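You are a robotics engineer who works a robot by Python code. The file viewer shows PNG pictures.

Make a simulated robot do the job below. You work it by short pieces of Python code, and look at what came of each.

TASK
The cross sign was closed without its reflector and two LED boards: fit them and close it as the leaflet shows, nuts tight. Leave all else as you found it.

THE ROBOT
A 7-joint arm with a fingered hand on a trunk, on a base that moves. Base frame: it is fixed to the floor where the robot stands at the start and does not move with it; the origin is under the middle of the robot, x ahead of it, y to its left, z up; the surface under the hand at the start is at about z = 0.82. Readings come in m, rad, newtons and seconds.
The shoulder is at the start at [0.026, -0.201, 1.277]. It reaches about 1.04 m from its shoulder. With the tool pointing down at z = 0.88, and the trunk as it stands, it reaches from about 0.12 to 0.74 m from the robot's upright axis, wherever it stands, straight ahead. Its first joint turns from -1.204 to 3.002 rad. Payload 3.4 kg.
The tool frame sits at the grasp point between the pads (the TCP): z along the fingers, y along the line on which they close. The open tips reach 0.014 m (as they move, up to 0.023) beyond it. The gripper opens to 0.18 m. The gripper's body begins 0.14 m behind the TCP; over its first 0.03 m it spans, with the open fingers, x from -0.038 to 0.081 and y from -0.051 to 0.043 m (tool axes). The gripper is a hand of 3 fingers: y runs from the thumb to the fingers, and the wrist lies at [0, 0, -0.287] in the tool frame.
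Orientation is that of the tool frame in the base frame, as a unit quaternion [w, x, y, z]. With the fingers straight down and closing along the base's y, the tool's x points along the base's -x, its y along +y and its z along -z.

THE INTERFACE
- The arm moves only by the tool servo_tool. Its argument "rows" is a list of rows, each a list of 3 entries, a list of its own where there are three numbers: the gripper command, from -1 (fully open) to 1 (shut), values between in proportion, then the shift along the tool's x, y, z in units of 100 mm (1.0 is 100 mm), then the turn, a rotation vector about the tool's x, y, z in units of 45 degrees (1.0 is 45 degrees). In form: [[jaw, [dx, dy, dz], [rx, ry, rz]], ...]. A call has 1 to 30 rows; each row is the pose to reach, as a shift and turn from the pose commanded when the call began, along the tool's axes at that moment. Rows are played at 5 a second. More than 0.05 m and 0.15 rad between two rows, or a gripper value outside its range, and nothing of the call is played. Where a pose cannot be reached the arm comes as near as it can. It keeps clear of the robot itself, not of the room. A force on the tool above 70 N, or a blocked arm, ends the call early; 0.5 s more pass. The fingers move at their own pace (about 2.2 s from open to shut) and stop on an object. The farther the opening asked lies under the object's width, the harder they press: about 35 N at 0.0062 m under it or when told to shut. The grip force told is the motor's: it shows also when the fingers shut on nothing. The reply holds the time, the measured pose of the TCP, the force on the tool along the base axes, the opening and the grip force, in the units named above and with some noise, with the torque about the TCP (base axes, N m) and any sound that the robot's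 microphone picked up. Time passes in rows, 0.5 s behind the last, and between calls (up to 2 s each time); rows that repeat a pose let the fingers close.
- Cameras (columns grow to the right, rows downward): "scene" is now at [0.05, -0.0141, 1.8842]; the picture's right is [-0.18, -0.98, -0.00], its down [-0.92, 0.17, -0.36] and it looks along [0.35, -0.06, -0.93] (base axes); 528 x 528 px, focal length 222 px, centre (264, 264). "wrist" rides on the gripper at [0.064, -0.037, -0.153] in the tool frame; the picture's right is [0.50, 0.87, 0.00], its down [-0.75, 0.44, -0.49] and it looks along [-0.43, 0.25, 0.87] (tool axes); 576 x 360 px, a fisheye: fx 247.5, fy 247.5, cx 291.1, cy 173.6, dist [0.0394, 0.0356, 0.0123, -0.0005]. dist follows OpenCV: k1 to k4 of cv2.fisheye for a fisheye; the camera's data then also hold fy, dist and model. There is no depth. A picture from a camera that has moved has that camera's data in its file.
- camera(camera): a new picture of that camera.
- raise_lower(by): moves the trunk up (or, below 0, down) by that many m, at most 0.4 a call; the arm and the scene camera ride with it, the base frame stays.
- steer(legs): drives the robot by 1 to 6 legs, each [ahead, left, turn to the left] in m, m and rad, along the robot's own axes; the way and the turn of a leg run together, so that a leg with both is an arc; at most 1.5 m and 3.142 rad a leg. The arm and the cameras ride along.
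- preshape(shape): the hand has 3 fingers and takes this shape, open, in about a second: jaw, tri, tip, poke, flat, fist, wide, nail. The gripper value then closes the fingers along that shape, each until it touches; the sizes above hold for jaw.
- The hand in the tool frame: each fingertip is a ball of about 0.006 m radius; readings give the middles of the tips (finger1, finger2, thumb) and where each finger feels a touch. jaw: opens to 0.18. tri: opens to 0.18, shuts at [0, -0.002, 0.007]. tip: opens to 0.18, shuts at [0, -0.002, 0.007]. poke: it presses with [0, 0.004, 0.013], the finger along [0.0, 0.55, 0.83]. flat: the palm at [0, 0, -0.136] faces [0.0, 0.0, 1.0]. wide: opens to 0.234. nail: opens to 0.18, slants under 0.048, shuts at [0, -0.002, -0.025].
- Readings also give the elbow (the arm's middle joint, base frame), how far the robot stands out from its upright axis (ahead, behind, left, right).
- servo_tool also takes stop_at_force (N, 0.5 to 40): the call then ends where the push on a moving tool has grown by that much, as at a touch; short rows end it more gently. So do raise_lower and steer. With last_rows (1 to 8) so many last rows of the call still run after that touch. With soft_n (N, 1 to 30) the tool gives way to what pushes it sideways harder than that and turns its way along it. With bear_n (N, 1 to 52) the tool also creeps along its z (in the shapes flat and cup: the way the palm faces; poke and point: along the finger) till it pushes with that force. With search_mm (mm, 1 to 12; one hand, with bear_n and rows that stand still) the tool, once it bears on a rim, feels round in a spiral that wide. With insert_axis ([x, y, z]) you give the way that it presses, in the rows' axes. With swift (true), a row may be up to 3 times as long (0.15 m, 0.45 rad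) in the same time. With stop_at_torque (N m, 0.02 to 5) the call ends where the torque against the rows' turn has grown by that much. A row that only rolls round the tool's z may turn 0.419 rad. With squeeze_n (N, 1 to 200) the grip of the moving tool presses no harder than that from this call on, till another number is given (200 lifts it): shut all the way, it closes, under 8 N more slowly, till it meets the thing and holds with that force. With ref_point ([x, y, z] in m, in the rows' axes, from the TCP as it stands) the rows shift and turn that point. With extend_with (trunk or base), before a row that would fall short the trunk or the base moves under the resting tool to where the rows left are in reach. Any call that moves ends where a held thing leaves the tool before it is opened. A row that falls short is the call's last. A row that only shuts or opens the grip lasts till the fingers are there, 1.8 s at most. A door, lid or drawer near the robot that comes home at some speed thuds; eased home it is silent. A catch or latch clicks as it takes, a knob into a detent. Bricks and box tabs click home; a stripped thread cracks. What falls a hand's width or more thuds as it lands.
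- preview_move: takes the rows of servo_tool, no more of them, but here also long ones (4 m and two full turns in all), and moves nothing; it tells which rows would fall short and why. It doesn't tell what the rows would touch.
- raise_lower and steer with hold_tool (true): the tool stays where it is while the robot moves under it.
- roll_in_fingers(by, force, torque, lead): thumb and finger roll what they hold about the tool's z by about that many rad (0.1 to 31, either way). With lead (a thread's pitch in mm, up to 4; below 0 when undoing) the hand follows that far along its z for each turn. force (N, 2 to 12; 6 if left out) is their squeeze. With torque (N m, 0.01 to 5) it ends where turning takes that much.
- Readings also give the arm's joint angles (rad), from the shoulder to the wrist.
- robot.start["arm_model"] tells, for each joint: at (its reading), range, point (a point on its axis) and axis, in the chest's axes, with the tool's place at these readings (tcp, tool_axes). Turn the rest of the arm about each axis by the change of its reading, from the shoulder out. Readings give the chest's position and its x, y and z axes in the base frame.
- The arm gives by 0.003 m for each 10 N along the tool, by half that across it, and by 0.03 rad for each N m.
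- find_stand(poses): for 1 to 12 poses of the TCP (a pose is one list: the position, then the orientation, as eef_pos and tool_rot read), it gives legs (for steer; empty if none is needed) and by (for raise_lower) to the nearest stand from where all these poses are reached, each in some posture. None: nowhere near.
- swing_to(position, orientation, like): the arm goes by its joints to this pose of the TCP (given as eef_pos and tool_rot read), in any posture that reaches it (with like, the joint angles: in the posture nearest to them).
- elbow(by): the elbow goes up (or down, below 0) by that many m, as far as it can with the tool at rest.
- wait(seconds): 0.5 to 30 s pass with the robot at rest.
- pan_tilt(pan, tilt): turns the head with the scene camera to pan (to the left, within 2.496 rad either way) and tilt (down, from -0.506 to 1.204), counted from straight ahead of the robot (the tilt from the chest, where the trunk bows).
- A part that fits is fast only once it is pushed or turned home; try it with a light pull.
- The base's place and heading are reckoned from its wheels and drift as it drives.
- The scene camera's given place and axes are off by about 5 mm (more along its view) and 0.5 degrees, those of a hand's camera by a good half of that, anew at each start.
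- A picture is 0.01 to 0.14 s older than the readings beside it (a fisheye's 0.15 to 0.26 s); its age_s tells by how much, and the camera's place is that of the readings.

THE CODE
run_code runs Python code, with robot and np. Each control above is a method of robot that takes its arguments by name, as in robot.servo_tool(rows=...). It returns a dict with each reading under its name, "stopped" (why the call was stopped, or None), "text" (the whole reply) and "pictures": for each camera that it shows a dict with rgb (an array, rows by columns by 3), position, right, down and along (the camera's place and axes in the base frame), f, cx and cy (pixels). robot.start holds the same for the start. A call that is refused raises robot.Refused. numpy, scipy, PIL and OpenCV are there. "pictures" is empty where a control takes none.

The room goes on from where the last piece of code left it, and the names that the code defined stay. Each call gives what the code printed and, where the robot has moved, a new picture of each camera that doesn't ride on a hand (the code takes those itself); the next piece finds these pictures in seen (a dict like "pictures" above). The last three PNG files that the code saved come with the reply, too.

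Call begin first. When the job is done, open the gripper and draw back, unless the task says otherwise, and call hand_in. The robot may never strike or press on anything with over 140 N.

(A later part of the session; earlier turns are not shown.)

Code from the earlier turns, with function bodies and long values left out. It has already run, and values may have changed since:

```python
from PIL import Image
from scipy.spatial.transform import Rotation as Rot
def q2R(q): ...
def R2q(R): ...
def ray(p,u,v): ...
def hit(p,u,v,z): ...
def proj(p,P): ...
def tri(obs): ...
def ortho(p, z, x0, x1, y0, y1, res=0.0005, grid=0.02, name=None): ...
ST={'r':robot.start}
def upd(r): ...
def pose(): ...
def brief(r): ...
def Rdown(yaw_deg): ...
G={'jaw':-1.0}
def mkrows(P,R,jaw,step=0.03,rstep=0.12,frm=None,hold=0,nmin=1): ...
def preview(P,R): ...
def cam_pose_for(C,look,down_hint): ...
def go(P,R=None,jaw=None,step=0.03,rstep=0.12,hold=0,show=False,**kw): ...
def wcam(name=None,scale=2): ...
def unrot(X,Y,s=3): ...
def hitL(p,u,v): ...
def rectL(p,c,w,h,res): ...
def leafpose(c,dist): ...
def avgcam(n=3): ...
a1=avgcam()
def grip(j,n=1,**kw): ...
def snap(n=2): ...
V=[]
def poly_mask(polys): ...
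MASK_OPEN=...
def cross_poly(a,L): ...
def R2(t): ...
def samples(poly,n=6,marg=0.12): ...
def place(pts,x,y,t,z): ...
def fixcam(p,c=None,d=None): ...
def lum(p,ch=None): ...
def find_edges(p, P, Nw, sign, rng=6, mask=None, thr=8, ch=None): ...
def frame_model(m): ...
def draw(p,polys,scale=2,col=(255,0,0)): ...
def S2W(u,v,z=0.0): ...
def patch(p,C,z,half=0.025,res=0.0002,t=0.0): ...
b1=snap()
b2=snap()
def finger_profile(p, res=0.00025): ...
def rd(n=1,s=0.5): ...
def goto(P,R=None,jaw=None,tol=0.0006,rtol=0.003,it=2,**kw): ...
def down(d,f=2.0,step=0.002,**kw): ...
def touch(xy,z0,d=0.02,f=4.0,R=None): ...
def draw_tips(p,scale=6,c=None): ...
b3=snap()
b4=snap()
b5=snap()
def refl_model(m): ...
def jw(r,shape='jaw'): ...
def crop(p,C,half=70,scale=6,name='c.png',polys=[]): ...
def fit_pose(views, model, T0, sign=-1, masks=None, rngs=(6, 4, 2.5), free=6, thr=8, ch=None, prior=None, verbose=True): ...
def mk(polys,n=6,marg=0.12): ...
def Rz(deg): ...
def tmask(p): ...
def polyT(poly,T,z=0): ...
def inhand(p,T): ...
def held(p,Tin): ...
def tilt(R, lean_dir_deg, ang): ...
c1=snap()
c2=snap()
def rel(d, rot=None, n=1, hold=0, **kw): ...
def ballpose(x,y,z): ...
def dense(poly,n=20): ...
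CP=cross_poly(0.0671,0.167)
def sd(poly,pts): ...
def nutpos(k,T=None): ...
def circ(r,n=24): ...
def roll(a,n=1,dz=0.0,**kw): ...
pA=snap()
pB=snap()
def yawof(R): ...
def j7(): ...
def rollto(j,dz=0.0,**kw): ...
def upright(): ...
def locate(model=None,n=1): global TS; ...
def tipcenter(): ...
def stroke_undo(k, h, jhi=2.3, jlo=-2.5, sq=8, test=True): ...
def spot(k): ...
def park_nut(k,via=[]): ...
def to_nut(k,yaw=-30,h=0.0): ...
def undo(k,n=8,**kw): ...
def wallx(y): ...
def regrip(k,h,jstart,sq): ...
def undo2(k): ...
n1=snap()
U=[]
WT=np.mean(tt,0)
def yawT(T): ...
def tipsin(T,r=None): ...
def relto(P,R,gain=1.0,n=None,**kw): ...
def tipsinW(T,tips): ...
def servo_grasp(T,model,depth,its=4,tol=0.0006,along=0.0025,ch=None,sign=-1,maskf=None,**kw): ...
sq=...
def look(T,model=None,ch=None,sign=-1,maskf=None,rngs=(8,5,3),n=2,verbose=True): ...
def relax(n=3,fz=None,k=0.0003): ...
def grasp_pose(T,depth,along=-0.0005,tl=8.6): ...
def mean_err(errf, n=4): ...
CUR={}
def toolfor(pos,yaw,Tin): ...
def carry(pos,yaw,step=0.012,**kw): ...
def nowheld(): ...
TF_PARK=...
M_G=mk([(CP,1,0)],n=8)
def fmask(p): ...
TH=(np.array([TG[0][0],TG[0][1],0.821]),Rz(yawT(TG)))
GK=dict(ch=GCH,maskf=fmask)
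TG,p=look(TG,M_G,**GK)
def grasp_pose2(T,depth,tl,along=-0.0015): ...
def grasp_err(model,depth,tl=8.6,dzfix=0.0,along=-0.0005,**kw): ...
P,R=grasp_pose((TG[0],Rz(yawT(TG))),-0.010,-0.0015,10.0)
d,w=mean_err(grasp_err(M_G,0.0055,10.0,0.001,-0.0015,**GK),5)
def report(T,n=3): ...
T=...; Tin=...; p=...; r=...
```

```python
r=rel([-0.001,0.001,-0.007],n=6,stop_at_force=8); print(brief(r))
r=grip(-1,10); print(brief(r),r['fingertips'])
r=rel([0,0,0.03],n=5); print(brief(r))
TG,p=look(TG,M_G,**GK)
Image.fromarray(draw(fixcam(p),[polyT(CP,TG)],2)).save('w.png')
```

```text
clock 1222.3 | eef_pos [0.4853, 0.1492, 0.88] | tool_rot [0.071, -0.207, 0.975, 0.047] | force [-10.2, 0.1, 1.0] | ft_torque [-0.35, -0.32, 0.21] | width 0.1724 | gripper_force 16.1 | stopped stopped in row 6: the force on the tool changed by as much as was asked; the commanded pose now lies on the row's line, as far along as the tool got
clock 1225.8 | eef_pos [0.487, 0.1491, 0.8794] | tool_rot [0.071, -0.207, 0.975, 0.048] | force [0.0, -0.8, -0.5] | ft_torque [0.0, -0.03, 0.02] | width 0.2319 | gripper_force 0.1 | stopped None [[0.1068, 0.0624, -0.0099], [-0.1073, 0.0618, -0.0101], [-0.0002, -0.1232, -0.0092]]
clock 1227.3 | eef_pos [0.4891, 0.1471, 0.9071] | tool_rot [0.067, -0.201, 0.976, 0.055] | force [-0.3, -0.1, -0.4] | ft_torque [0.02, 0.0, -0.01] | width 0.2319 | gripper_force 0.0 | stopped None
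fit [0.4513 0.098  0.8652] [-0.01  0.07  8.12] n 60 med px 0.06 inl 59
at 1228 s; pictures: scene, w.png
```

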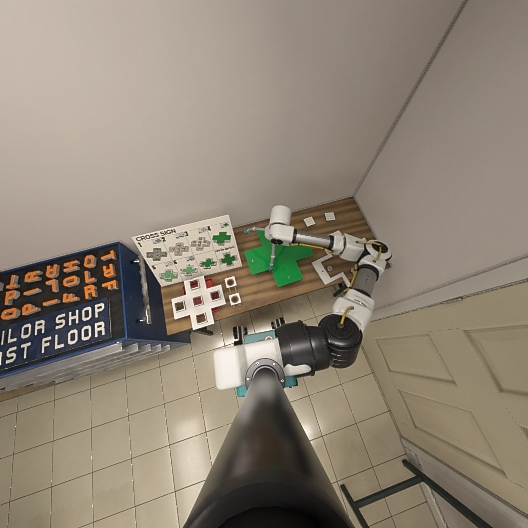

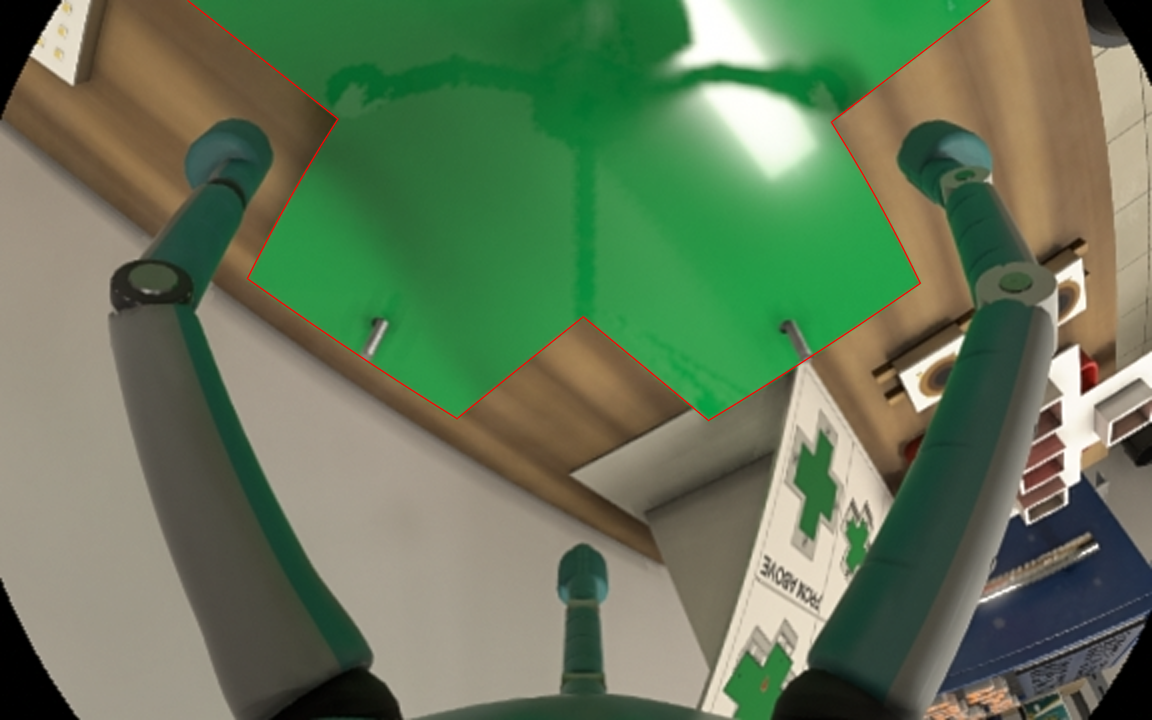

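```python
P,R=grasp_pose((TG[0],Rz(yawT(TG))),-0.010,-0.0015,11.0); go(P,R,jaw=-1,step=0.012)
CUR['T']=TG
d,w=mean_err(grasp_err(M_G,0.0078,11.0,0.001,-0.0005,**GK),5)
rel([d[0],d[1],0],w,n=2); r=rel([0,0,d[2]],n=12,stop_at_force=3); print(brief(r),r.get('touch'))
T,p=look(CUR['T'],M_G,**GK); print(tipsinW((T[0]+[0,0,0.001],T[1]),WT))
if not r['stopped']:
    r=grip(1.0,30,squeeze_n=33); r=grip(1.0,8); T,p=look(T,M_G,**GK); report(T)
```

```text
mean err [  2.2   0.1 -16.7] [-0.19 -0.32 -0.35] sd [0.8 0.3 0.5]
clock 1236.9 | eef_pos [0.4896, 0.1474, 0.8621] | tool_rot [0.073, -0.197, 0.976, 0.064] | force [-0.3, 0.3, 0.3] | ft_torque [-0.01, 0.02, -0.01] | width 0.2319 | gripper_force 0.1 | stopped None None
fit [0.4514 0.0987 0.8651] [0.04 0.09 8.2 ] n 58 med px 0.07 inl 58
[[-75.1  74.8  -6.5]
 [130.4 126.9  29.7]
 [ 76.2 -78.2  -7.4]]
fit [0.4521 0.1003 0.8651] [-0.08  0.01  8.18] n 56 med px 0.07 inl 55
   tip 0 [-70.8  72.3  -8. ] touch [-67.9  69.9  -2.8]
   tip 1 [69.4 69.  -2.9] touch [67.6 67.3 -2.7]
   tip 2 [ 72.  -72.8  -7.7] touch [ 69.6 -68.7  -0.8]
   f [-2.2 -2.3  2.1] [-0.24 -0.07  0.12] grip 33.0 0.1825 [0.4885, 0.1453, 0.8632]
at 1248 s; pictures: scene
```

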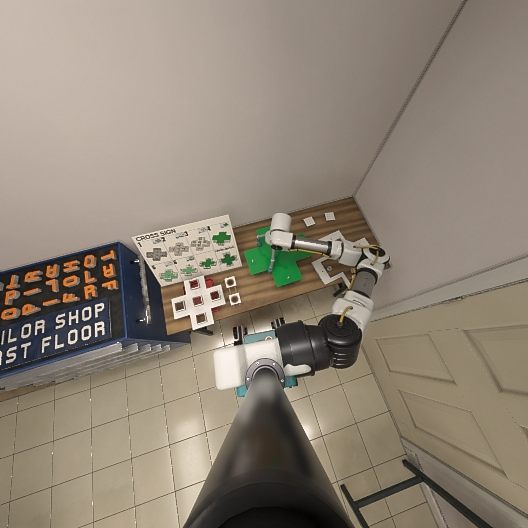

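```python
r=grip(-1,10); print(brief(r))
T,p=look(T,M_G,**GK)
P,R=grasp_pose((T[0]+[0,0,0.001],Rz(yawT(T))),0.008,-0.0015,10.0)
P0,R0_=grasp_pose((T[0]+[0,0,0.001],Rz(yawT(T))),0.0078,-0.0005,11.0)
r=rel(P-P0,Rot.from_matrix(R@R0_.T).as_rotvec(),n=3,stop_at_force=3); print(brief(r))
T,p=look(T,M_G,**GK); print(tipsinW((T[0]+[0,0,0.001],T[1]),WT))
r=grip(1.0,30,squeeze_n=30); r=grip(1.0,8); T,p=look(T,M_G,**GK); report(T)
```

```text
clock 1252.3 | eef_pos [0.4891, 0.1458, 0.8624] | tool_rot [0.073, -0.2, 0.975, 0.06] | force [-0.3, 1.6, -0.2] | ft_torque [0.02, 0.01, -0.09] | width 0.2342 | gripper_force 0.1 | stopped None
fit [0.4519 0.0997 0.865 ] [-0.09  0.04  8.14] n 58 med px 0.06 inl 58
clock 1253.9 | eef_pos [0.4887, 0.1477, 0.861] | tool_rot [0.067, -0.196, 0.976, 0.059] | force [-0.4, 0.8, 0.2] | ft_torque [0.03, 0.03, -0.02] | width 0.2339 | gripper_force 0.0 | stopped None
fit [0.4524 0.1011 0.8653] [-0.07  0.05  8.09] n 59 med px 0.08 inl 58
[[-77.3  73.2  -6.1]
 [128.6 125.7  26.6]
 [ 73.9 -79.8  -7.9]]
fit [0.4525 0.1009 0.8657] [-0.04 -0.04  8.05] n 55 med px 0.08 inl 54
   tip 0 [-71.3  71.6  -9. ] touch [-68.5  69.3  -3.5]
   tip 1 [68.7 68.7 -7.2] touch [68.2 67.  -5.7]
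   tip 2 [ 71.9 -71.5 -10.7] touch [ 70.  -67.6  -3.1]
   f [-2.1 -1.8  0.8] [-0.44  0.16  0.02] grip 29.9 0.1822 [0.4892, 0.1472, 0.8598]
at 1266 s; pictures: scene
```

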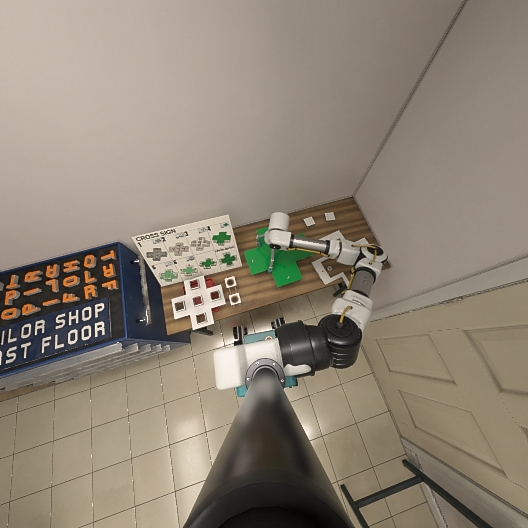

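```python
Tin=inhand(p,T)
relax(2)
for k in range(3):
    r=rel([0,0,0.004],n=4,stop_at_force=6)
    T,p=look(nowheld(),M_G,**GK); report(T,2); Tin=inhand(p,T); print(Tin[0],r['stopped'])
    e=Rot.from_matrix(T[1]).as_euler('xyz',degrees=True)
    if r['stopped'] or np.hypot(e[0],e[1])>2.5: break
    f=np.array(ST['r']['force']); 
    if np.hypot(f[0],f[1])>2: rel([f[0]*0.0003,f[1]*0.0003,0])
```

```text
f [-2.75, -2.35, 0.7] [-0.395, 0.1, 0.045]
  f [-2.2, -0.6, 0.05] [-0.41, 0.11, 0.065]
fit [0.452  0.0991 0.8684] [ 0.63 -0.72  8.  ] n 55 med px 0.07 inl 54
   tip 0 [-70.8  71.8  -6.9] touch [-68.7  70.3  -2. ]
   tip 1 [69.8 67.9 -5.9] touch [68.4 68.2 -3. ]
   tip 2 [ 71.3 -71.1  -7.9] touch [ 70.2 -68.1  -0.7]
   f [-0.2  0.2 -1.4] [-0.26  0.02 -0.02] grip 30.0 0.181 [0.4883, 0.1457, 0.866]
[ 0.0504 -0.0281 -0.0126] None
fit [0.452  0.0993 0.8713] [ 1.75 -1.23  8.08] n 56 med px 0.07 inl 54
   tip 0 [-69.8  69.9  -9. ] touch [-67.8  68.6  -2.5]
   tip 1 [ 69.3  66.7 -10. ] touch [69.4 66.2 -4.7]
   tip 2 [ 71.6 -72.4  -8.8] touch [ 70.1 -68.9  -2.4]
   f [-0.6 -0.3 -1.6] [-0.18 -0.04 -0.  ] grip 30.3 0.1804 [0.4889, 0.145, 0.8674]
[ 0.0502 -0.027  -0.014 ] None
fit [0.4513 0.0994 0.8755] [ 2.77 -2.51  8.  ] n 54 med px 0.08 inl 53
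   tip 0 [-69.8  70.1  -7.6] touch [-68.4  68.2  -2.5]
   tip 1 [ 68.5  65.5 -11.4] touch [69.4 66.8 -3.8]
   tip 2 [ 71.4 -72.4  -7.7] touch [ 70.3 -68.4  -0.8]
   f [-1.1 -0.4 -0.8] [-0.28 -0.02  0.  ] grip 30.7 0.1795 [0.4881, 0.1452, 0.8725]
[ 0.0504 -0.0275 -0.013 ] None
at 1279 s; pictures: scene
```

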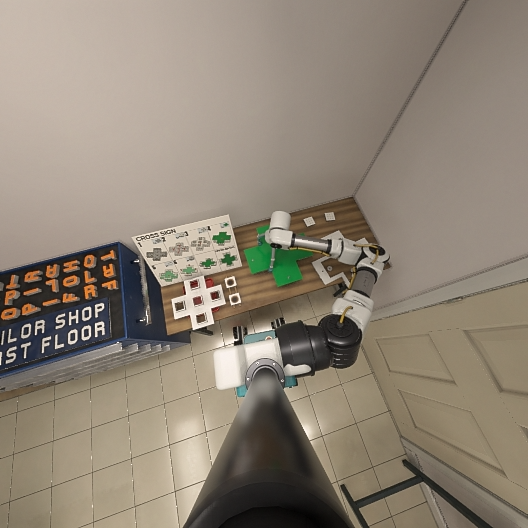

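```python
r=rel([0,0,-0.009],n=9,stop_at_force=6); print(brief(r))
r=grip(-1,10); print(brief(r),r['fingertips'])
r=rel([0,0,0.035],n=7); print(brief(r))
TG,p=look(TG,M_G,**GK)
Image.fromarray(draw(fixcam(p),[polyT(CP,TG)],2)).save('w.png')
```

```text
clock 1281.6 | eef_pos [0.4883, 0.1457, 0.8643] | tool_rot [0.061, -0.197, 0.977, 0.046] | force [0.8, 1.1, 3.1] | ft_torque [-0.86, 0.23, -0.01] | width 0.1797 | gripper_force 30.2 | stopped None
clock 1285.6 | eef_pos [0.4889, 0.1453, 0.8638] | tool_rot [0.067, -0.196, 0.977, 0.058] | force [-1.0, 0.5, -0.2] | ft_torque [0.05, -0.01, 0.02] | width 0.2329 | gripper_force 0.0 | stopped None [[0.1066, 0.0604, -0.0101], [-0.1065, 0.0616, -0.0094], [0.0005, -0.1249, -0.0087]]
clock 1287.5 | eef_pos [0.4879, 0.144, 0.899] | tool_rot [0.067, -0.196, 0.977, 0.057] | force [-0.4, -0.2, 0.6] | ft_torque [-0.01, -0.01, -0.02] | width 0.2329 | gripper_force 0.0 | stopped None
fit [0.4509 0.0974 0.8647] [0.02 0.02 8.12] n 61 med px 0.05 inl 61
at 1288 s; pictures: scene, w.png
```

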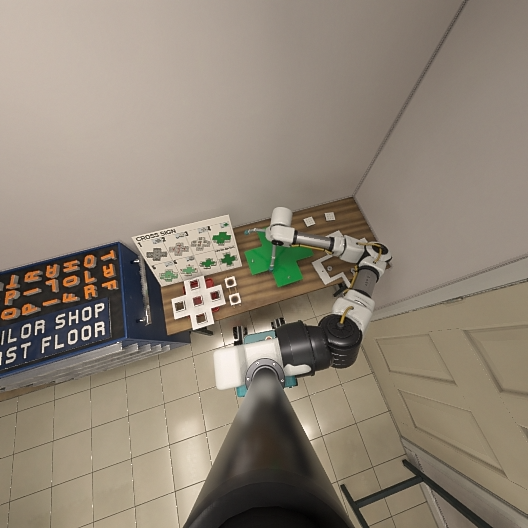

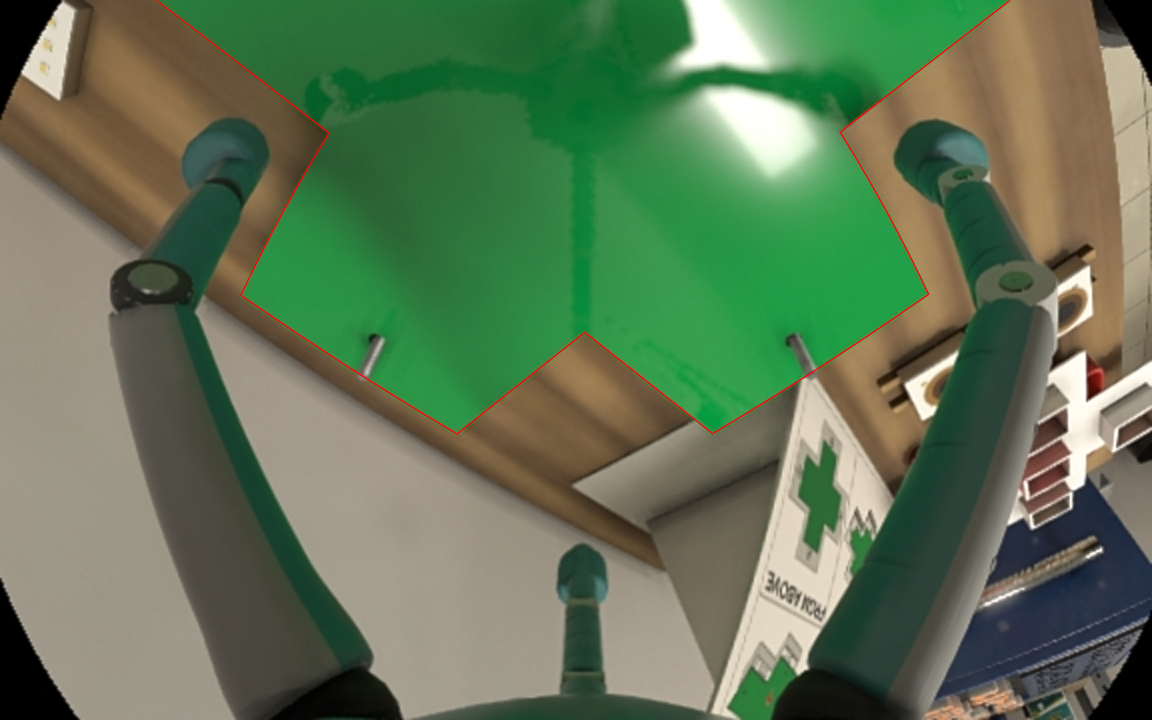

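```python
def tipdepths(T,n=3):
    rs=[robot.wait(seconds=0.5) for i in range(n)]; upd(rs[-1]); p0,R=pose()
    tips=np.mean([x['fingertips'] for x in rs],0)
    return (((tips@R.T+p0)-T[0]-[0,0,0.001])@T[1]*1000)
def grab_face(TG,depth=0.0078,tl=10.8,sq=32,lo=-4.0,hi=-2.4,tries=3):
    P,R=grasp_pose((TG[0],Rz(yawT(TG))),-0.010,-0.001,tl); go(P,R,jaw=-1,step=0.012,stop_at_force=None) if False else go(P,R,jaw=-1,step=0.012)
    CUR['T']=TG
    d,w=mean_err(grasp_err(M_G,depth,tl,0.001,-0.001,**GK),5)
    rel([d[0],d[1],0],w,n=2); r=rel([0,0,d[2]],n=12,stop_at_force=3); print(brief(r),r.get('touch'))
    T=CUR['T']
    if r['stopped']: return T,False
    for k in range(tries):
        r=grip(1.0,30,squeeze_n=sq); r=grip(1.0,8); T,p=look(T,M_G,**GK); report(T); z=tipdepths(T,1)[1,2]
        if lo<=z<=hi or k==tries-1: return T,lo<=z<=hi
        grip(-1,10); rel([0,0,(-3.2-z)*0.0007],n=2,stop_at_force=3)
T,ok=grab_face(TG); print(ok)
```

```text
mean err [  0.6  -1.3 -15.6] [ 0.16  0.11 -0.21] sd [1.2 0.7 0.5]
clock 1296.7 | eef_pos [0.4887, 0.1463, 0.8604] | tool_rot [0.071, -0.198, 0.976, 0.062] | force [0.2, -0.5, 0.4] | ft_torque [0.01, 0.02, 0.02] | width 0.2329 | gripper_force 0.1 | stopped None None
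fit [0.4523 0.1005 0.8655] [-0.04  0.    7.95] n 56 med px 0.07 inl 53
   tip 0 [-72.   71.9  -8.9] touch [-69.4  70.6  -2.4]
   tip 1 [68.2 68.9 -6.1] touch [67.4 66.7 -4.7]
   tip 2 [ 70.8 -72.1 -10. ] touch [ 68.6 -68.3  -2.1]
   f [-1.  -2.   0.4] [-0.54 -0.03  0.09] grip 32.0 0.1826 [0.4872, 0.1458, 0.8612]
fit [0.4511 0.1012 0.8662] [-0.16  0.05  8.17] n 56 med px 0.08 inl 55
   tip 0 [-69.9  70.8  -6.2] touch [-67.5  69.2  -3. ]
   tip 1 [70.  69.2 -2.1] touch [69.5 66.2 -3. ]
   tip 2 [ 72.8 -71.5  -6.6] touch [ 70.8 -68.4  -2.7]
   f [-1.9 -2.3  1.4] [-0.21 -0.02  0.13] grip 31.9 0.1832 [0.4877, 0.1462, 0.8644]
fit [0.4499 0.1012 0.8646] [-0.02  0.03  8.09] n 56 med px 0.08 inl 55
   tip 0 [-69.3  70.4  -3.9] touch [-66.8  68.5  -0.8]
   tip 1 [70.8 68.2 -0.9] touch [69.6 66.4 -1.2]
   tip 2 [ 72.9 -72.6  -5.8] touch [ 71.9 -69.4   0.6]
   f [-0.8 -3.7  2.5] [-0.18 -0.03  0.12] grip 32.0 0.1832 [0.4877, 0.1456, 0.8644]
False
at 1338 s; pictures: scene
```

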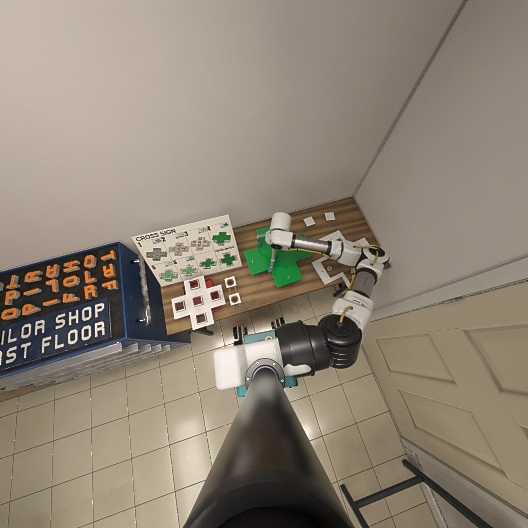

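```python
allv=V+U+[a1,b1,b2,b3,b4,b5,c1,c2,n1,p,pA,pB]
off=np.array([v['R'].T@(v['position']-v['tcp']) for v in allv if 'R' in v]); print(off.mean(0),off.std(0))
CRs=[v['R'].T@np.stack([v['right'],v['down'],v['along']],1) for v in allv if 'R' in v]
CRm=Rot.from_matrix(CRs).mean(); print(np.degrees((Rot.from_matrix(CRs)*CRm.inv()).magnitude()).round(2))
CAM_T=off.mean(0); CAM_R=CRm.as_matrix()
def snap(n=2):
    r=upd(robot.wait(seconds=0.5))
    ims=[wcam() for i in range(n)]
    p=dict(ims[0]); p['rgb']=np.mean([i['rgb'] for i in ims],0).round().astype(np.uint8)
    M=np.stack([p['right'],p['down'],p['along']],1); U_,_,Vt=np.linalg.svd(M); M=U_@Vt
    p['R']=M@CAM_R.T; p['tcp']=p['position']-p['R']@CAM_T; p['tips']=np.array(r['fingertips'])
    return p
def report2(T,model=None,n=3,dz=0.0,**kw):
    T,p=look(T,model,verbose=False,**kw)
    rs=[robot.wait(seconds=0.5) for i in range(n)]; r=upd(rs[-1])
    tips=np.mean([x['fingertips'] for x in rs],0)
    def inT(q): return (((np.array(q)@p['R'].T+p['tcp'])-T[0])@T[1]*1000).round(1)
    tz=[]
    for i in range(3):
        tc=[x['touch'][i] for x in rs if x.get('touch') and x['touch'][i] is not None]
        tz.append(inT(np.mean(tc,0)) if tc else None)
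    Ti=inhand(p,T)
    print(' T',T[0],Rot.from_matrix(T[1]).as_euler('xyz',degrees=True).round(2),'in hand',(Ti[0]*1000).round(1),Rot.from_matrix(Ti[1]@Rz(0)).as_euler('xyz',degrees=True).round(2))
    print('   tips',inT(tips).tolist(),'touch z',[None if t is None else t[2] for t in tz],'f',np.mean([x['force'] for x in rs],0).round(1),np.mean([x['ft_torque'] for x in rs],0).round(2),'grip',r['gripper_force'])
    return T,p,Ti,inT(tips)
for i in range(3): T,p,Tin,tp=report2(T,M_G,**GK)
```

```text
[ 0.0638 -0.0368 -0.1523] [0.0008 0.0008 0.0008]
[0.1  0.05 0.15 0.21 0.2  0.03 0.1  0.13 0.13 0.14 0.07 0.12 0.08 0.05 0.14 0.18 0.11 0.16 0.13 0.14 0.05 0.22]
 T [0.4499 0.1012 0.8645] [-0.01  0.04  8.09] in hand [ 50.8 -26.9 -12. ] [ 172.43   -7.42 -164.45]
   tips [[-69.8, 71.7, -4.4], [70.5, 70.1, -1.2], [72.2, -71.2, -6.0]] touch z [np.float64(-1.2), np.float64(-1.4), np.float64(0.5)] f [-1.1 -3.8  3.1] [-0.19 -0.03  0.15] grip 32.4
 T [0.4514 0.1007 0.8642] [-0.12  0.08  8.18] in hand [ 50.8 -26.6 -11.9] [ 172.35   -7.47 -164.39]
   tips [[-69.8, 71.4, -4.3], [71.0, 70.4, -1.4], [72.2, -71.4, -6.0]] touch z [np.float64(-1.9), np.float64(-1.0), np.float64(-0.2)] f [-1.2 -3.3  3.2] [-0.13 -0.05  0.19] grip 32.1
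 T [0.4514 0.1007 0.8642] [-0.13  0.08  8.18] in hand [ 50.8 -26.7 -11.9] [ 172.32   -7.47 -164.4 ]
   tips [[-69.8, 71.6, -4.3], [71.1, 70.5, -1.4], [72.2, -71.2, -6.0]] touch z [np.float64(-1.2), np.float64(-0.6), np.float64(0.6)] f [-1.1 -3.4  3.4] [-0.15 -0.06  0.15] grip 31.7
at 1344 s; pictures: scene
```

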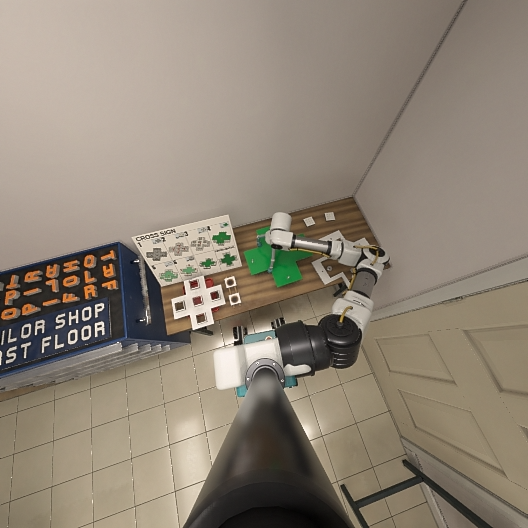

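```python
rel([-0.0004,-0.0011,0.0008],n=2)
for k in range(5):
    r=rel([0,0,0.004],n=4,stop_at_force=6)
    T,p,Tin,tp=report2(nowheld(),M_G,n=2,**GK)
    e=Rot.from_matrix(T[1]).as_euler('xyz',degrees=True)
    if r['stopped'] or np.hypot(e[0],e[1])>2.5 or tp[1,2]>-0.3 or tp[1,2]<-3.8 or max(tp[0,2],tp[2,2])>-2: print('halt',r['stopped']); break
    f=np.array(ST['r']['force']); 
    if np.hypot(f[0],f[1])>2: rel([f[0]*0.0003,f[1]*0.0003,0])
```

```text
T [0.4535 0.1009 0.8664] [ 0.42 -0.21  8.1 ] in hand [ 50.8 -26.8 -11.3] [ 172.45   -7.43 -164.4 ]
   tips [[-70.0, 71.5, -3.8], [70.9, 70.5, -1.0], [72.1, -71.3, -5.2]] touch z [np.float64(-0.8), np.float64(-0.3), np.float64(-0.1)] f [-0.3 -1.3 -2.9] [ 0.03 -0.14  0.16] grip 31.9
 T [0.4518 0.1001 0.8702] [ 1.07 -0.3   8.08] in hand [ 50.7 -27.1 -10.8] [ 172.83   -7.29 -164.45]
   tips [[-70.1, 71.7, -3.6], [70.7, 70.6, -1.1], [71.9, -71.2, -4.5]] touch z [np.float64(-0.1), np.float64(-0.7), np.float64(1.1)] f [ 0.6 -1.6 -2.6] [ 0.2  -0.11  0.18] grip 32.0
 T [0.4513 0.0996 0.8743] [ 0.82 -0.36  8.04] in hand [ 50.8 -27.  -10.8] [ 172.79   -7.33 -164.45]
   tips [[-70.0, 71.6, -3.5], [70.8, 70.5, -1.0], [71.9, -71.3, -4.4]] touch z [np.float64(-0.4), np.float64(-0.6), np.float64(-0.1)] f [-0.4 -0.2 -2.7] [ 0.08 -0.11  0.14] grip 31.7
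 T [0.4514 0.1002 0.8791] [ 0.96 -0.33  8.1 ] in hand [ 50.9 -27.  -10.6] [ 172.85   -7.27 -164.48]
   tips [[-70.4, 72.8, -3.7], [70.4, 70.7, -0.9], [72.2, -70.4, -4.7]] touch z [np.float64(-2.0), np.float64(-1.5), np.float64(0.2)] f [-0.2 -0.4 -2.2] [ 0.12 -0.12  0.15] grip 32.2
 T [0.4512 0.1007 0.881 ] [ 1.24 -0.6   8.11] in hand [ 50.8 -26.4 -10.1] [ 173.14   -7.17 -164.5 ]
   tips [[-70.3, 72.0, -3.5], [70.5, 70.0, -0.9], [72.2, -71.2, -4.0]] touch z [np.float64(-1.0), np.float64(-1.8), np.float64(1.0)] f [-1.  -1.4 -3.2] [ 0.16 -0.22  0.16] grip 32.2
at 1362 s; pictures: scene
```

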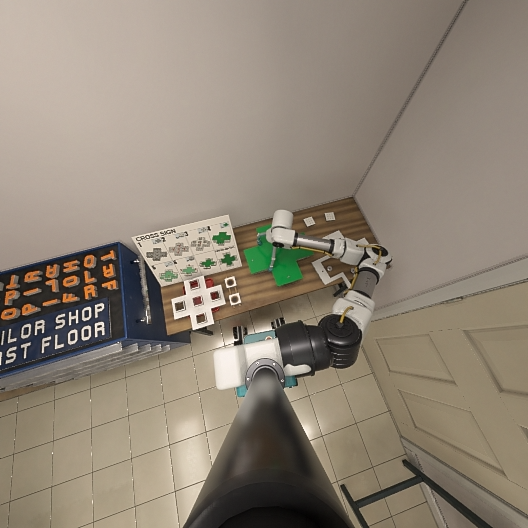

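```python
def relobj(pos,yaw,Tcur,n=4,**kw):
    # move the held thing from its seen pose Tcur to (pos,yaw), level
    Rd=Rz(yaw)@Tcur[1].T; p0,_=pose()
    P=np.asarray(pos)+Rd@(p0-Tcur[0])
    return rel(P-p0,Rot.from_matrix(Rd).as_rotvec(),n=n,**kw)
r=relobj([T[0][0]-0.0003,T[0][1]-0.0004,T[0][2]+0.008],yawT(T),T,n=8,stop_at_force=5); print(brief(r))
T,p,Tin,tp=report2(nowheld(),M_G,n=2,**GK)
if not r['stopped'] and tp[1,2]<-0.3 and max(tp[0,2],tp[2,2])<-2:
    r=rel([0,0,0.903-T[0][2]],n=10,stop_at_force=5); print(brief(r))
    T,p,Tin,tp=report2(nowheld(),M_G,n=2,**GK)
    robot.wait(seconds=6); T,p,Tin,tp=report2(nowheld(),M_G,n=2,**GK)
Image.fromarray(draw(fixcam(p),[polyT(CP,T)],2)).save('w.png')
```

```text
clock 1364.2 | eef_pos [0.4873, 0.1447, 0.8902] | tool_rot [0.066, -0.201, 0.976, 0.056] | force [0.1, 0.1, -2.7] | ft_torque [0.1, -0.09, 0.17] | width 0.1828 | gripper_force 31.8 | stopped None
 T [0.4506 0.0991 0.8897] [0.21 0.12 8.15] in hand [ 50.6 -26.3  -9.7] [ 173.2    -7.19 -164.4 ]
   tips [[-69.7, 71.9, -3.2], [70.6, 69.8, -0.7], [72.0, -70.5, -3.4]] touch z [np.float64(-1.0), np.float64(-1.7), np.float64(0.2)] f [-0.6 -0.6 -2.5] [ 0.1  -0.06  0.14] grip 32.3
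clock 1368.4 | eef_pos [0.4864, 0.1451, 0.905] | tool_rot [0.065, -0.199, 0.976, 0.055] | force [0.1, -0.1, -3.3] | ft_torque [0.11, -0.06, -0.01] | width 0.1828 | gripper_force 32.7 | stopped None
 T [0.4509 0.1006 0.9031] [-0.02  0.03  7.85] in hand [ 50.6 -26.1  -9.6] [ 173.23   -7.09 -164.32]
   tips [[-70.0, 71.4, -2.9], [70.6, 69.6, -0.8], [72.2, -70.6, -3.3]] touch z [np.float64(-0.4), np.float64(-1.6), np.float64(-0.3)] f [-0.2 -0.6 -2.6] [ 0.13 -0.1  -0.  ] grip 32.1
 T [0.4509 0.1006 0.9029] [-0.01  0.05  7.88] in hand [ 50.6 -26.   -9.6] [ 173.25   -7.1  -164.35]
   tips [[-70.0, 71.4, -2.9], [70.6, 69.6, -0.7], [72.2, -70.7, -3.3]] touch z [np.float64(-0.5), np.float64(-1.3), np.float64(-0.1)] f [-0.2  0.1 -2.4] [ 0.11 -0.06 -0.01] grip 32.1
at 1377 s; pictures: scene, w.png
```

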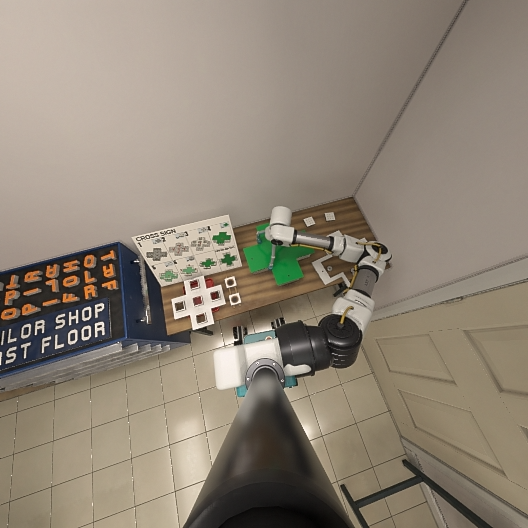

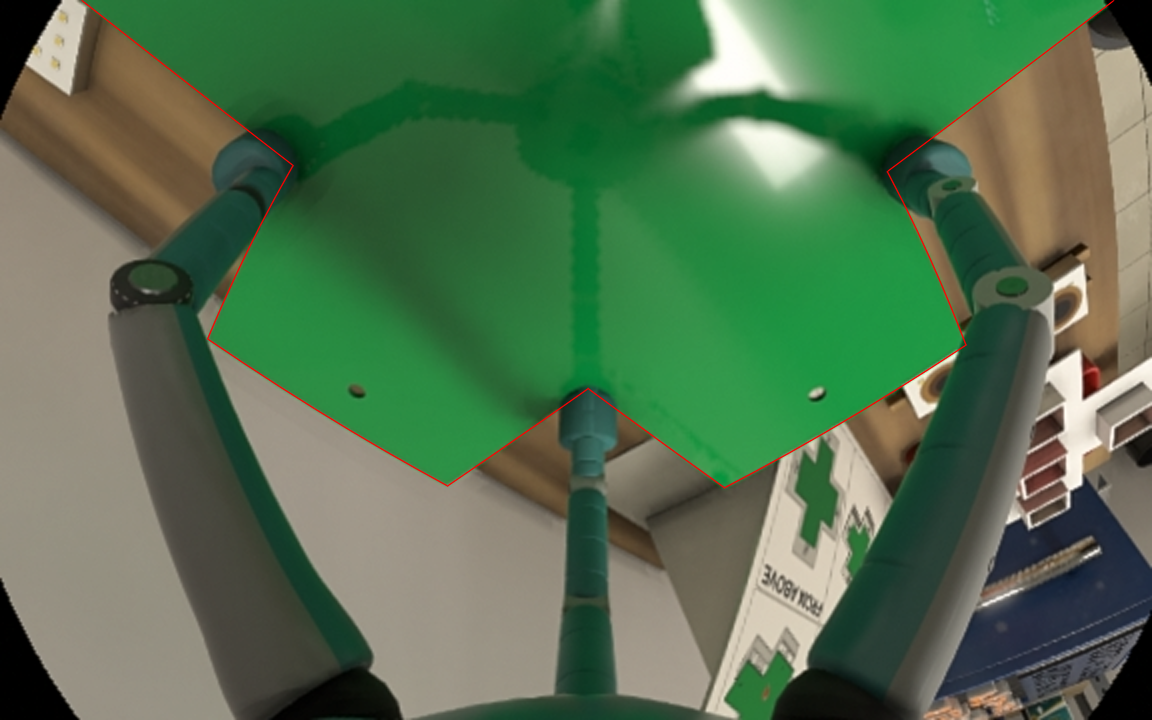

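```python
def smooth(P,R,n=30,**kw):
    p0,Rc=pose(); d=Rc.T@(np.asarray(P,float)-p0); rv=Rot.from_matrix(Rc.T@R).as_rotvec()
    s=[0.5-0.5*np.cos(np.pi*i/n) for i in range(1,n+1)]
    rows=[[G['jaw'],(d*k*10).tolist(),(rv*k/(np.pi/4)).tolist()] for k in s]
    return upd(robot.servo_tool(rows=rows,**kw))
r=smooth(*toolfor([0.450,0.099,0.911],8.2,Tin),n=5)
r=smooth(*toolfor([TF_PARK[0][0],TF_PARK[0][1],0.909],yawT(TF_PARK),Tin),n=30); print(brief(r))
if not r['stopped']:
    r=smooth(*toolfor([TF_PARK[0][0],TF_PARK[0][1],0.848],yawT(TF_PARK),Tin),n=14); print(brief(r))
T,p,Tin,tp=report2(nowheld(),M_G,n=1,**GK)
Image.fromarray(draw(fixcam(p),[polyT(CP,T)],2)).save('w.png')
```

```text
clock 1386.6 | eef_pos [0.3935, -0.195, 0.9109] | tool_rot [0.062, -0.262, 0.962, 0.054] | force [-0.2, -0.4, -2.5] | ft_torque [0.11, -0.08, 0.01] | width 0.1829 | gripper_force 32.1 | stopped None
clock 1390.1 | eef_pos [0.3922, -0.1943, 0.8478] | tool_rot [0.065, -0.262, 0.961, 0.059] | force [-0.1, 0.6, -2.3] | ft_torque [0.11, -0.04, 0.04] | width 0.183 | gripper_force 31.6 | stopped None
 T [ 0.3613 -0.2436  0.8489] [ 0.28 -0.37 15.3 ] in hand [ 50.6 -26.3  -9. ] [ 173.5    -6.91 -164.38]
   tips [[-68.6, 71.2, -1.3], [70.5, 69.7, -0.7], [72.0, -70.6, -2.7]] touch z [np.float64(-1.7), np.float64(-1.2), np.float64(-0.3)] f [ 0.6  0.6 -2.5] [ 0.08 -0.11  0.  ] grip 32.2
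at 1391 s; pictures: scene, w.png
```

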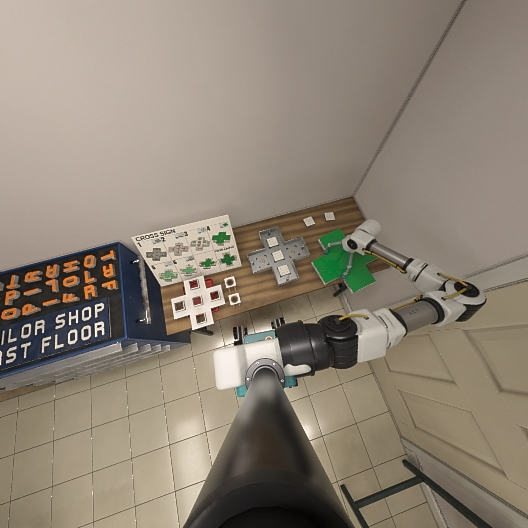

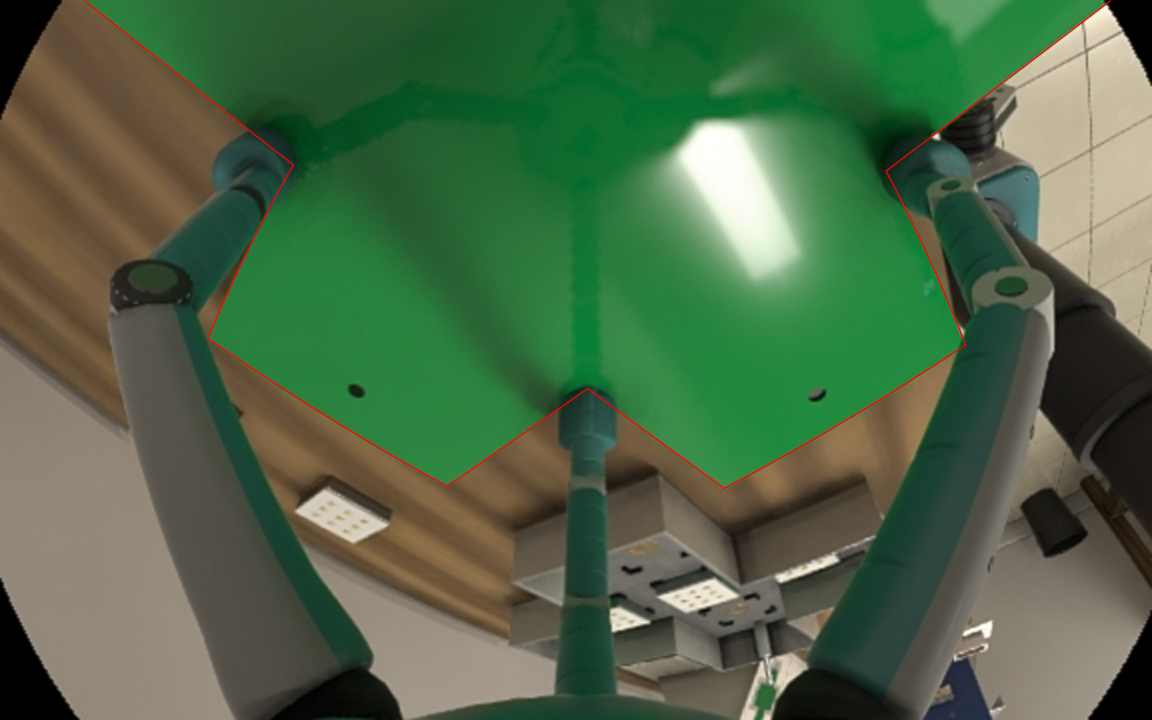

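```python
r=down(0.016,3.0,0.0015); print(brief(r))
T,p,Tin,tp=report2(nowheld(),M_G,n=1,**GK)
if r['stopped']:
    r=grip(-1,10); print(brief(r))
    r=rel([0,0,0.012],n=6,stop_at_force=3); print(brief(r))
    if not r['stopped']: r=rel([-0.003,-0.006,0.05],n=5)
    TG_PARK,p=look(T,M_G,**GK)
    upd(robot.preshape(shape='jaw')); grip(-1,3)
    go([0.42,-0.10,0.96],Rdown(20)); go([0.45,0.10,0.97],Rdown(-22)); h1=snap(3)
    Image.fromarray(h1['rgb']).resize((1728,1080),Image.LANCZOS).save('w.png')
    ortho(fixcam(h1),0.826,0.27,0.63,-0.08,0.28,res=0.0003,grid=0.04,name='o1.png')
```

```text
clock 1393.6 | eef_pos [0.3914, -0.1938, 0.8376] | tool_rot [0.062, -0.262, 0.961, 0.058] | force [0.4, -0.3, -0.5] | ft_torque [0.01, 0.05, 0.0] | width 0.183 | gripper_force 31.9 | stopped stopped in row 10: the force on the tool changed by as much as was asked; the commanded pose now lies on the row's line, as far along as the tool got
 T [ 0.3613 -0.2426  0.8362] [-0.04  0.01 15.24] in hand [ 50.6 -26.2  -9.4] [ 173.31   -7.13 -164.34]
   tips [[-68.6, 71.2, -1.7], [70.5, 69.7, -0.6], [72.1, -70.6, -2.9]] touch z [np.float64(-0.0), np.float64(-1.3), np.float64(0.6)] f [-0.4  0.1 -1.3] [-0.02  0.02 -0.01] grip 31.8
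clock 1398.6 | eef_pos [0.3911, -0.1934, 0.838] | tool_rot [0.064, -0.26, 0.961, 0.061] | force [0.7, 1.3, 0.5] | ft_torque [-0.03, -0.03, -0.11] | width 0.2334 | gripper_force 0.1 | stopped None
clock 1400.2 | eef_pos [0.3915, -0.1939, 0.8491] | tool_rot [0.063, -0.261, 0.961, 0.062] | force [-0.2, -0.7, -0.4] | ft_torque [0.0, 0.01, 0.0] | width 0.2335 | gripper_force 0.1 | stopped None
fit [ 0.3614 -0.2432  0.8368] [-0.06  0.06 15.66] n 62 med px 0.04 inl 62
at 1408 s; pictures: scene, w.png, o1.png
```

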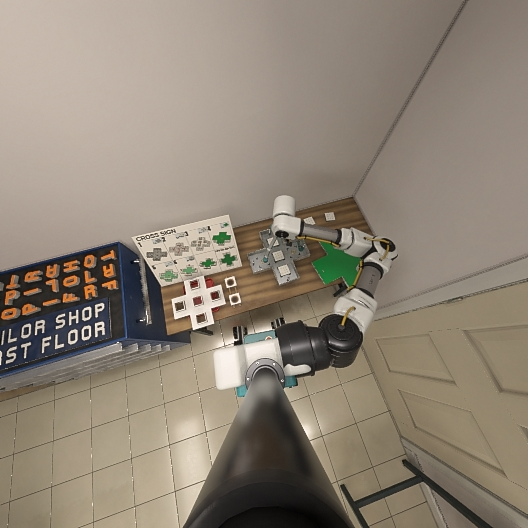

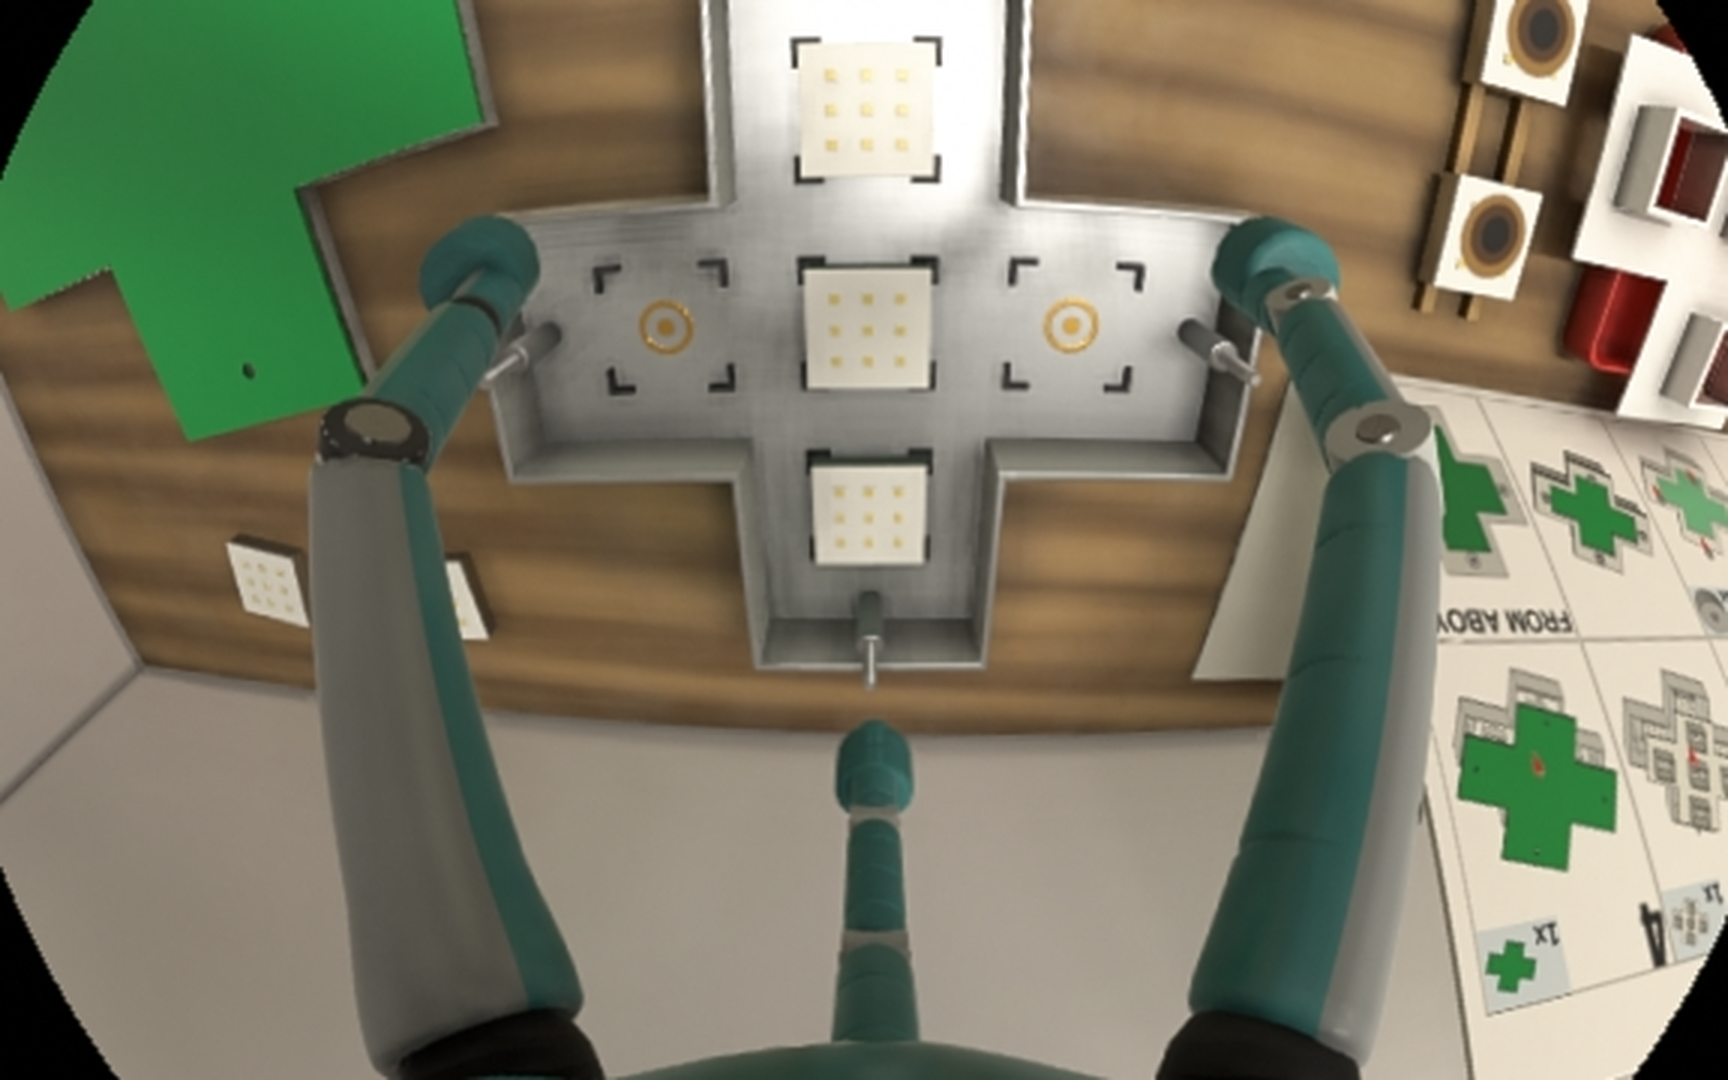

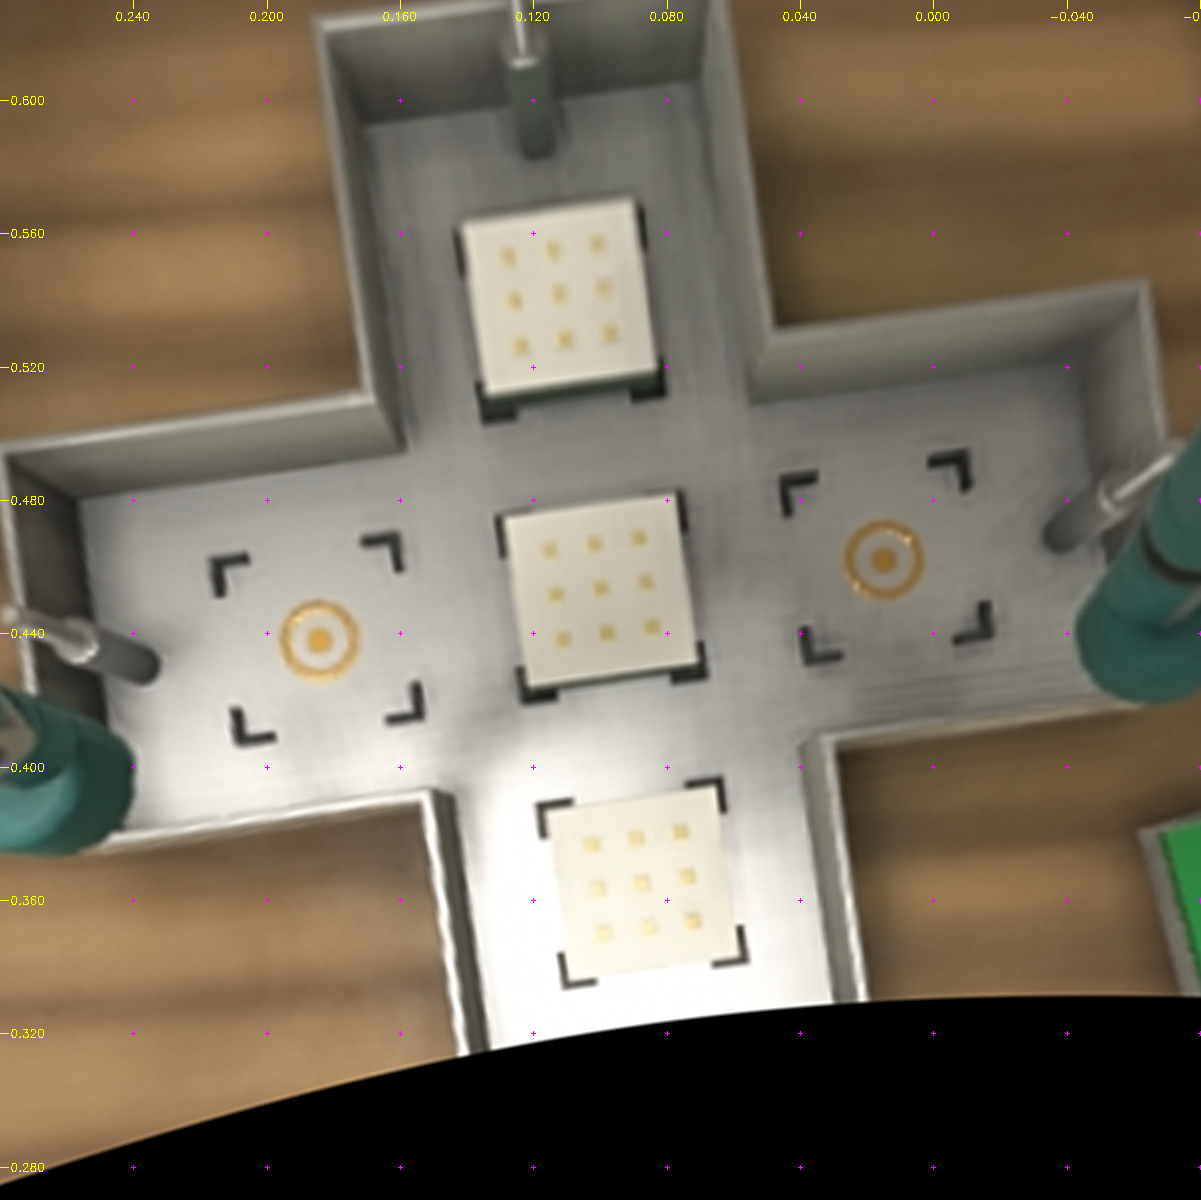

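```python
HV=[h1]
for xy,yaw,z in [((0.46,0.04),68,0.92),((0.44,0.15),-112,0.92),((0.45,0.10),-67,0.95)]:
    if yaw==-112: go([0.45,0.1,0.95],Rdown(-22),rstep=0.14)
    go([xy[0],xy[1],z],Rdown(yaw),rstep=0.14); HV.append(snap(3))
M_3=mk([(sq(0.0252,c),1,0) for c in [(0,0),(0.085,0),(-0.085,0)]],n=8)
TH=fit_pose(HV,M_3,([0.451,0.0995,0.835],Rz(8.1)),masks=MASK_OPEN,free=4,rngs=(4,3,2),thr=5)
for v in HV: fit_pose([v],M_3,TH,masks=MASK_OPEN,free=3,rngs=(4,3,2),thr=5)
def hpolys(TH):
    return [polyT(sq(0.025,c),TH) for c in [(0,0),(0.085,0),(-0.085,0)]]+[polyT(sq(0.026,c),TH,-0.009) for c in [(0,0.085),(0,-0.085)]]+[polyT(cross_poly(0.053,0.153),TH,0.0265)]+[polyT(circ(0.012)+c,TH,-0.011) for c in [(0,0.085),(0,-0.085)]]
Image.fromarray(np.vstack([draw(fixcam(v),hpolys(TH),3)[:800] for v in HV[1:3]])).save('w.png')
```

```text
Traceback (most recent call last):
  File "code91", line 6, in <module>
    M_3=mk([(sq(0.0252,c),1,0) for c in [(0,0),(0.085,0),(-0.085,0)]],n=8)
             ~~^^^^^^^^^^
TypeError: 'int' object is not callable
at 1420 s; pictures: scene
```

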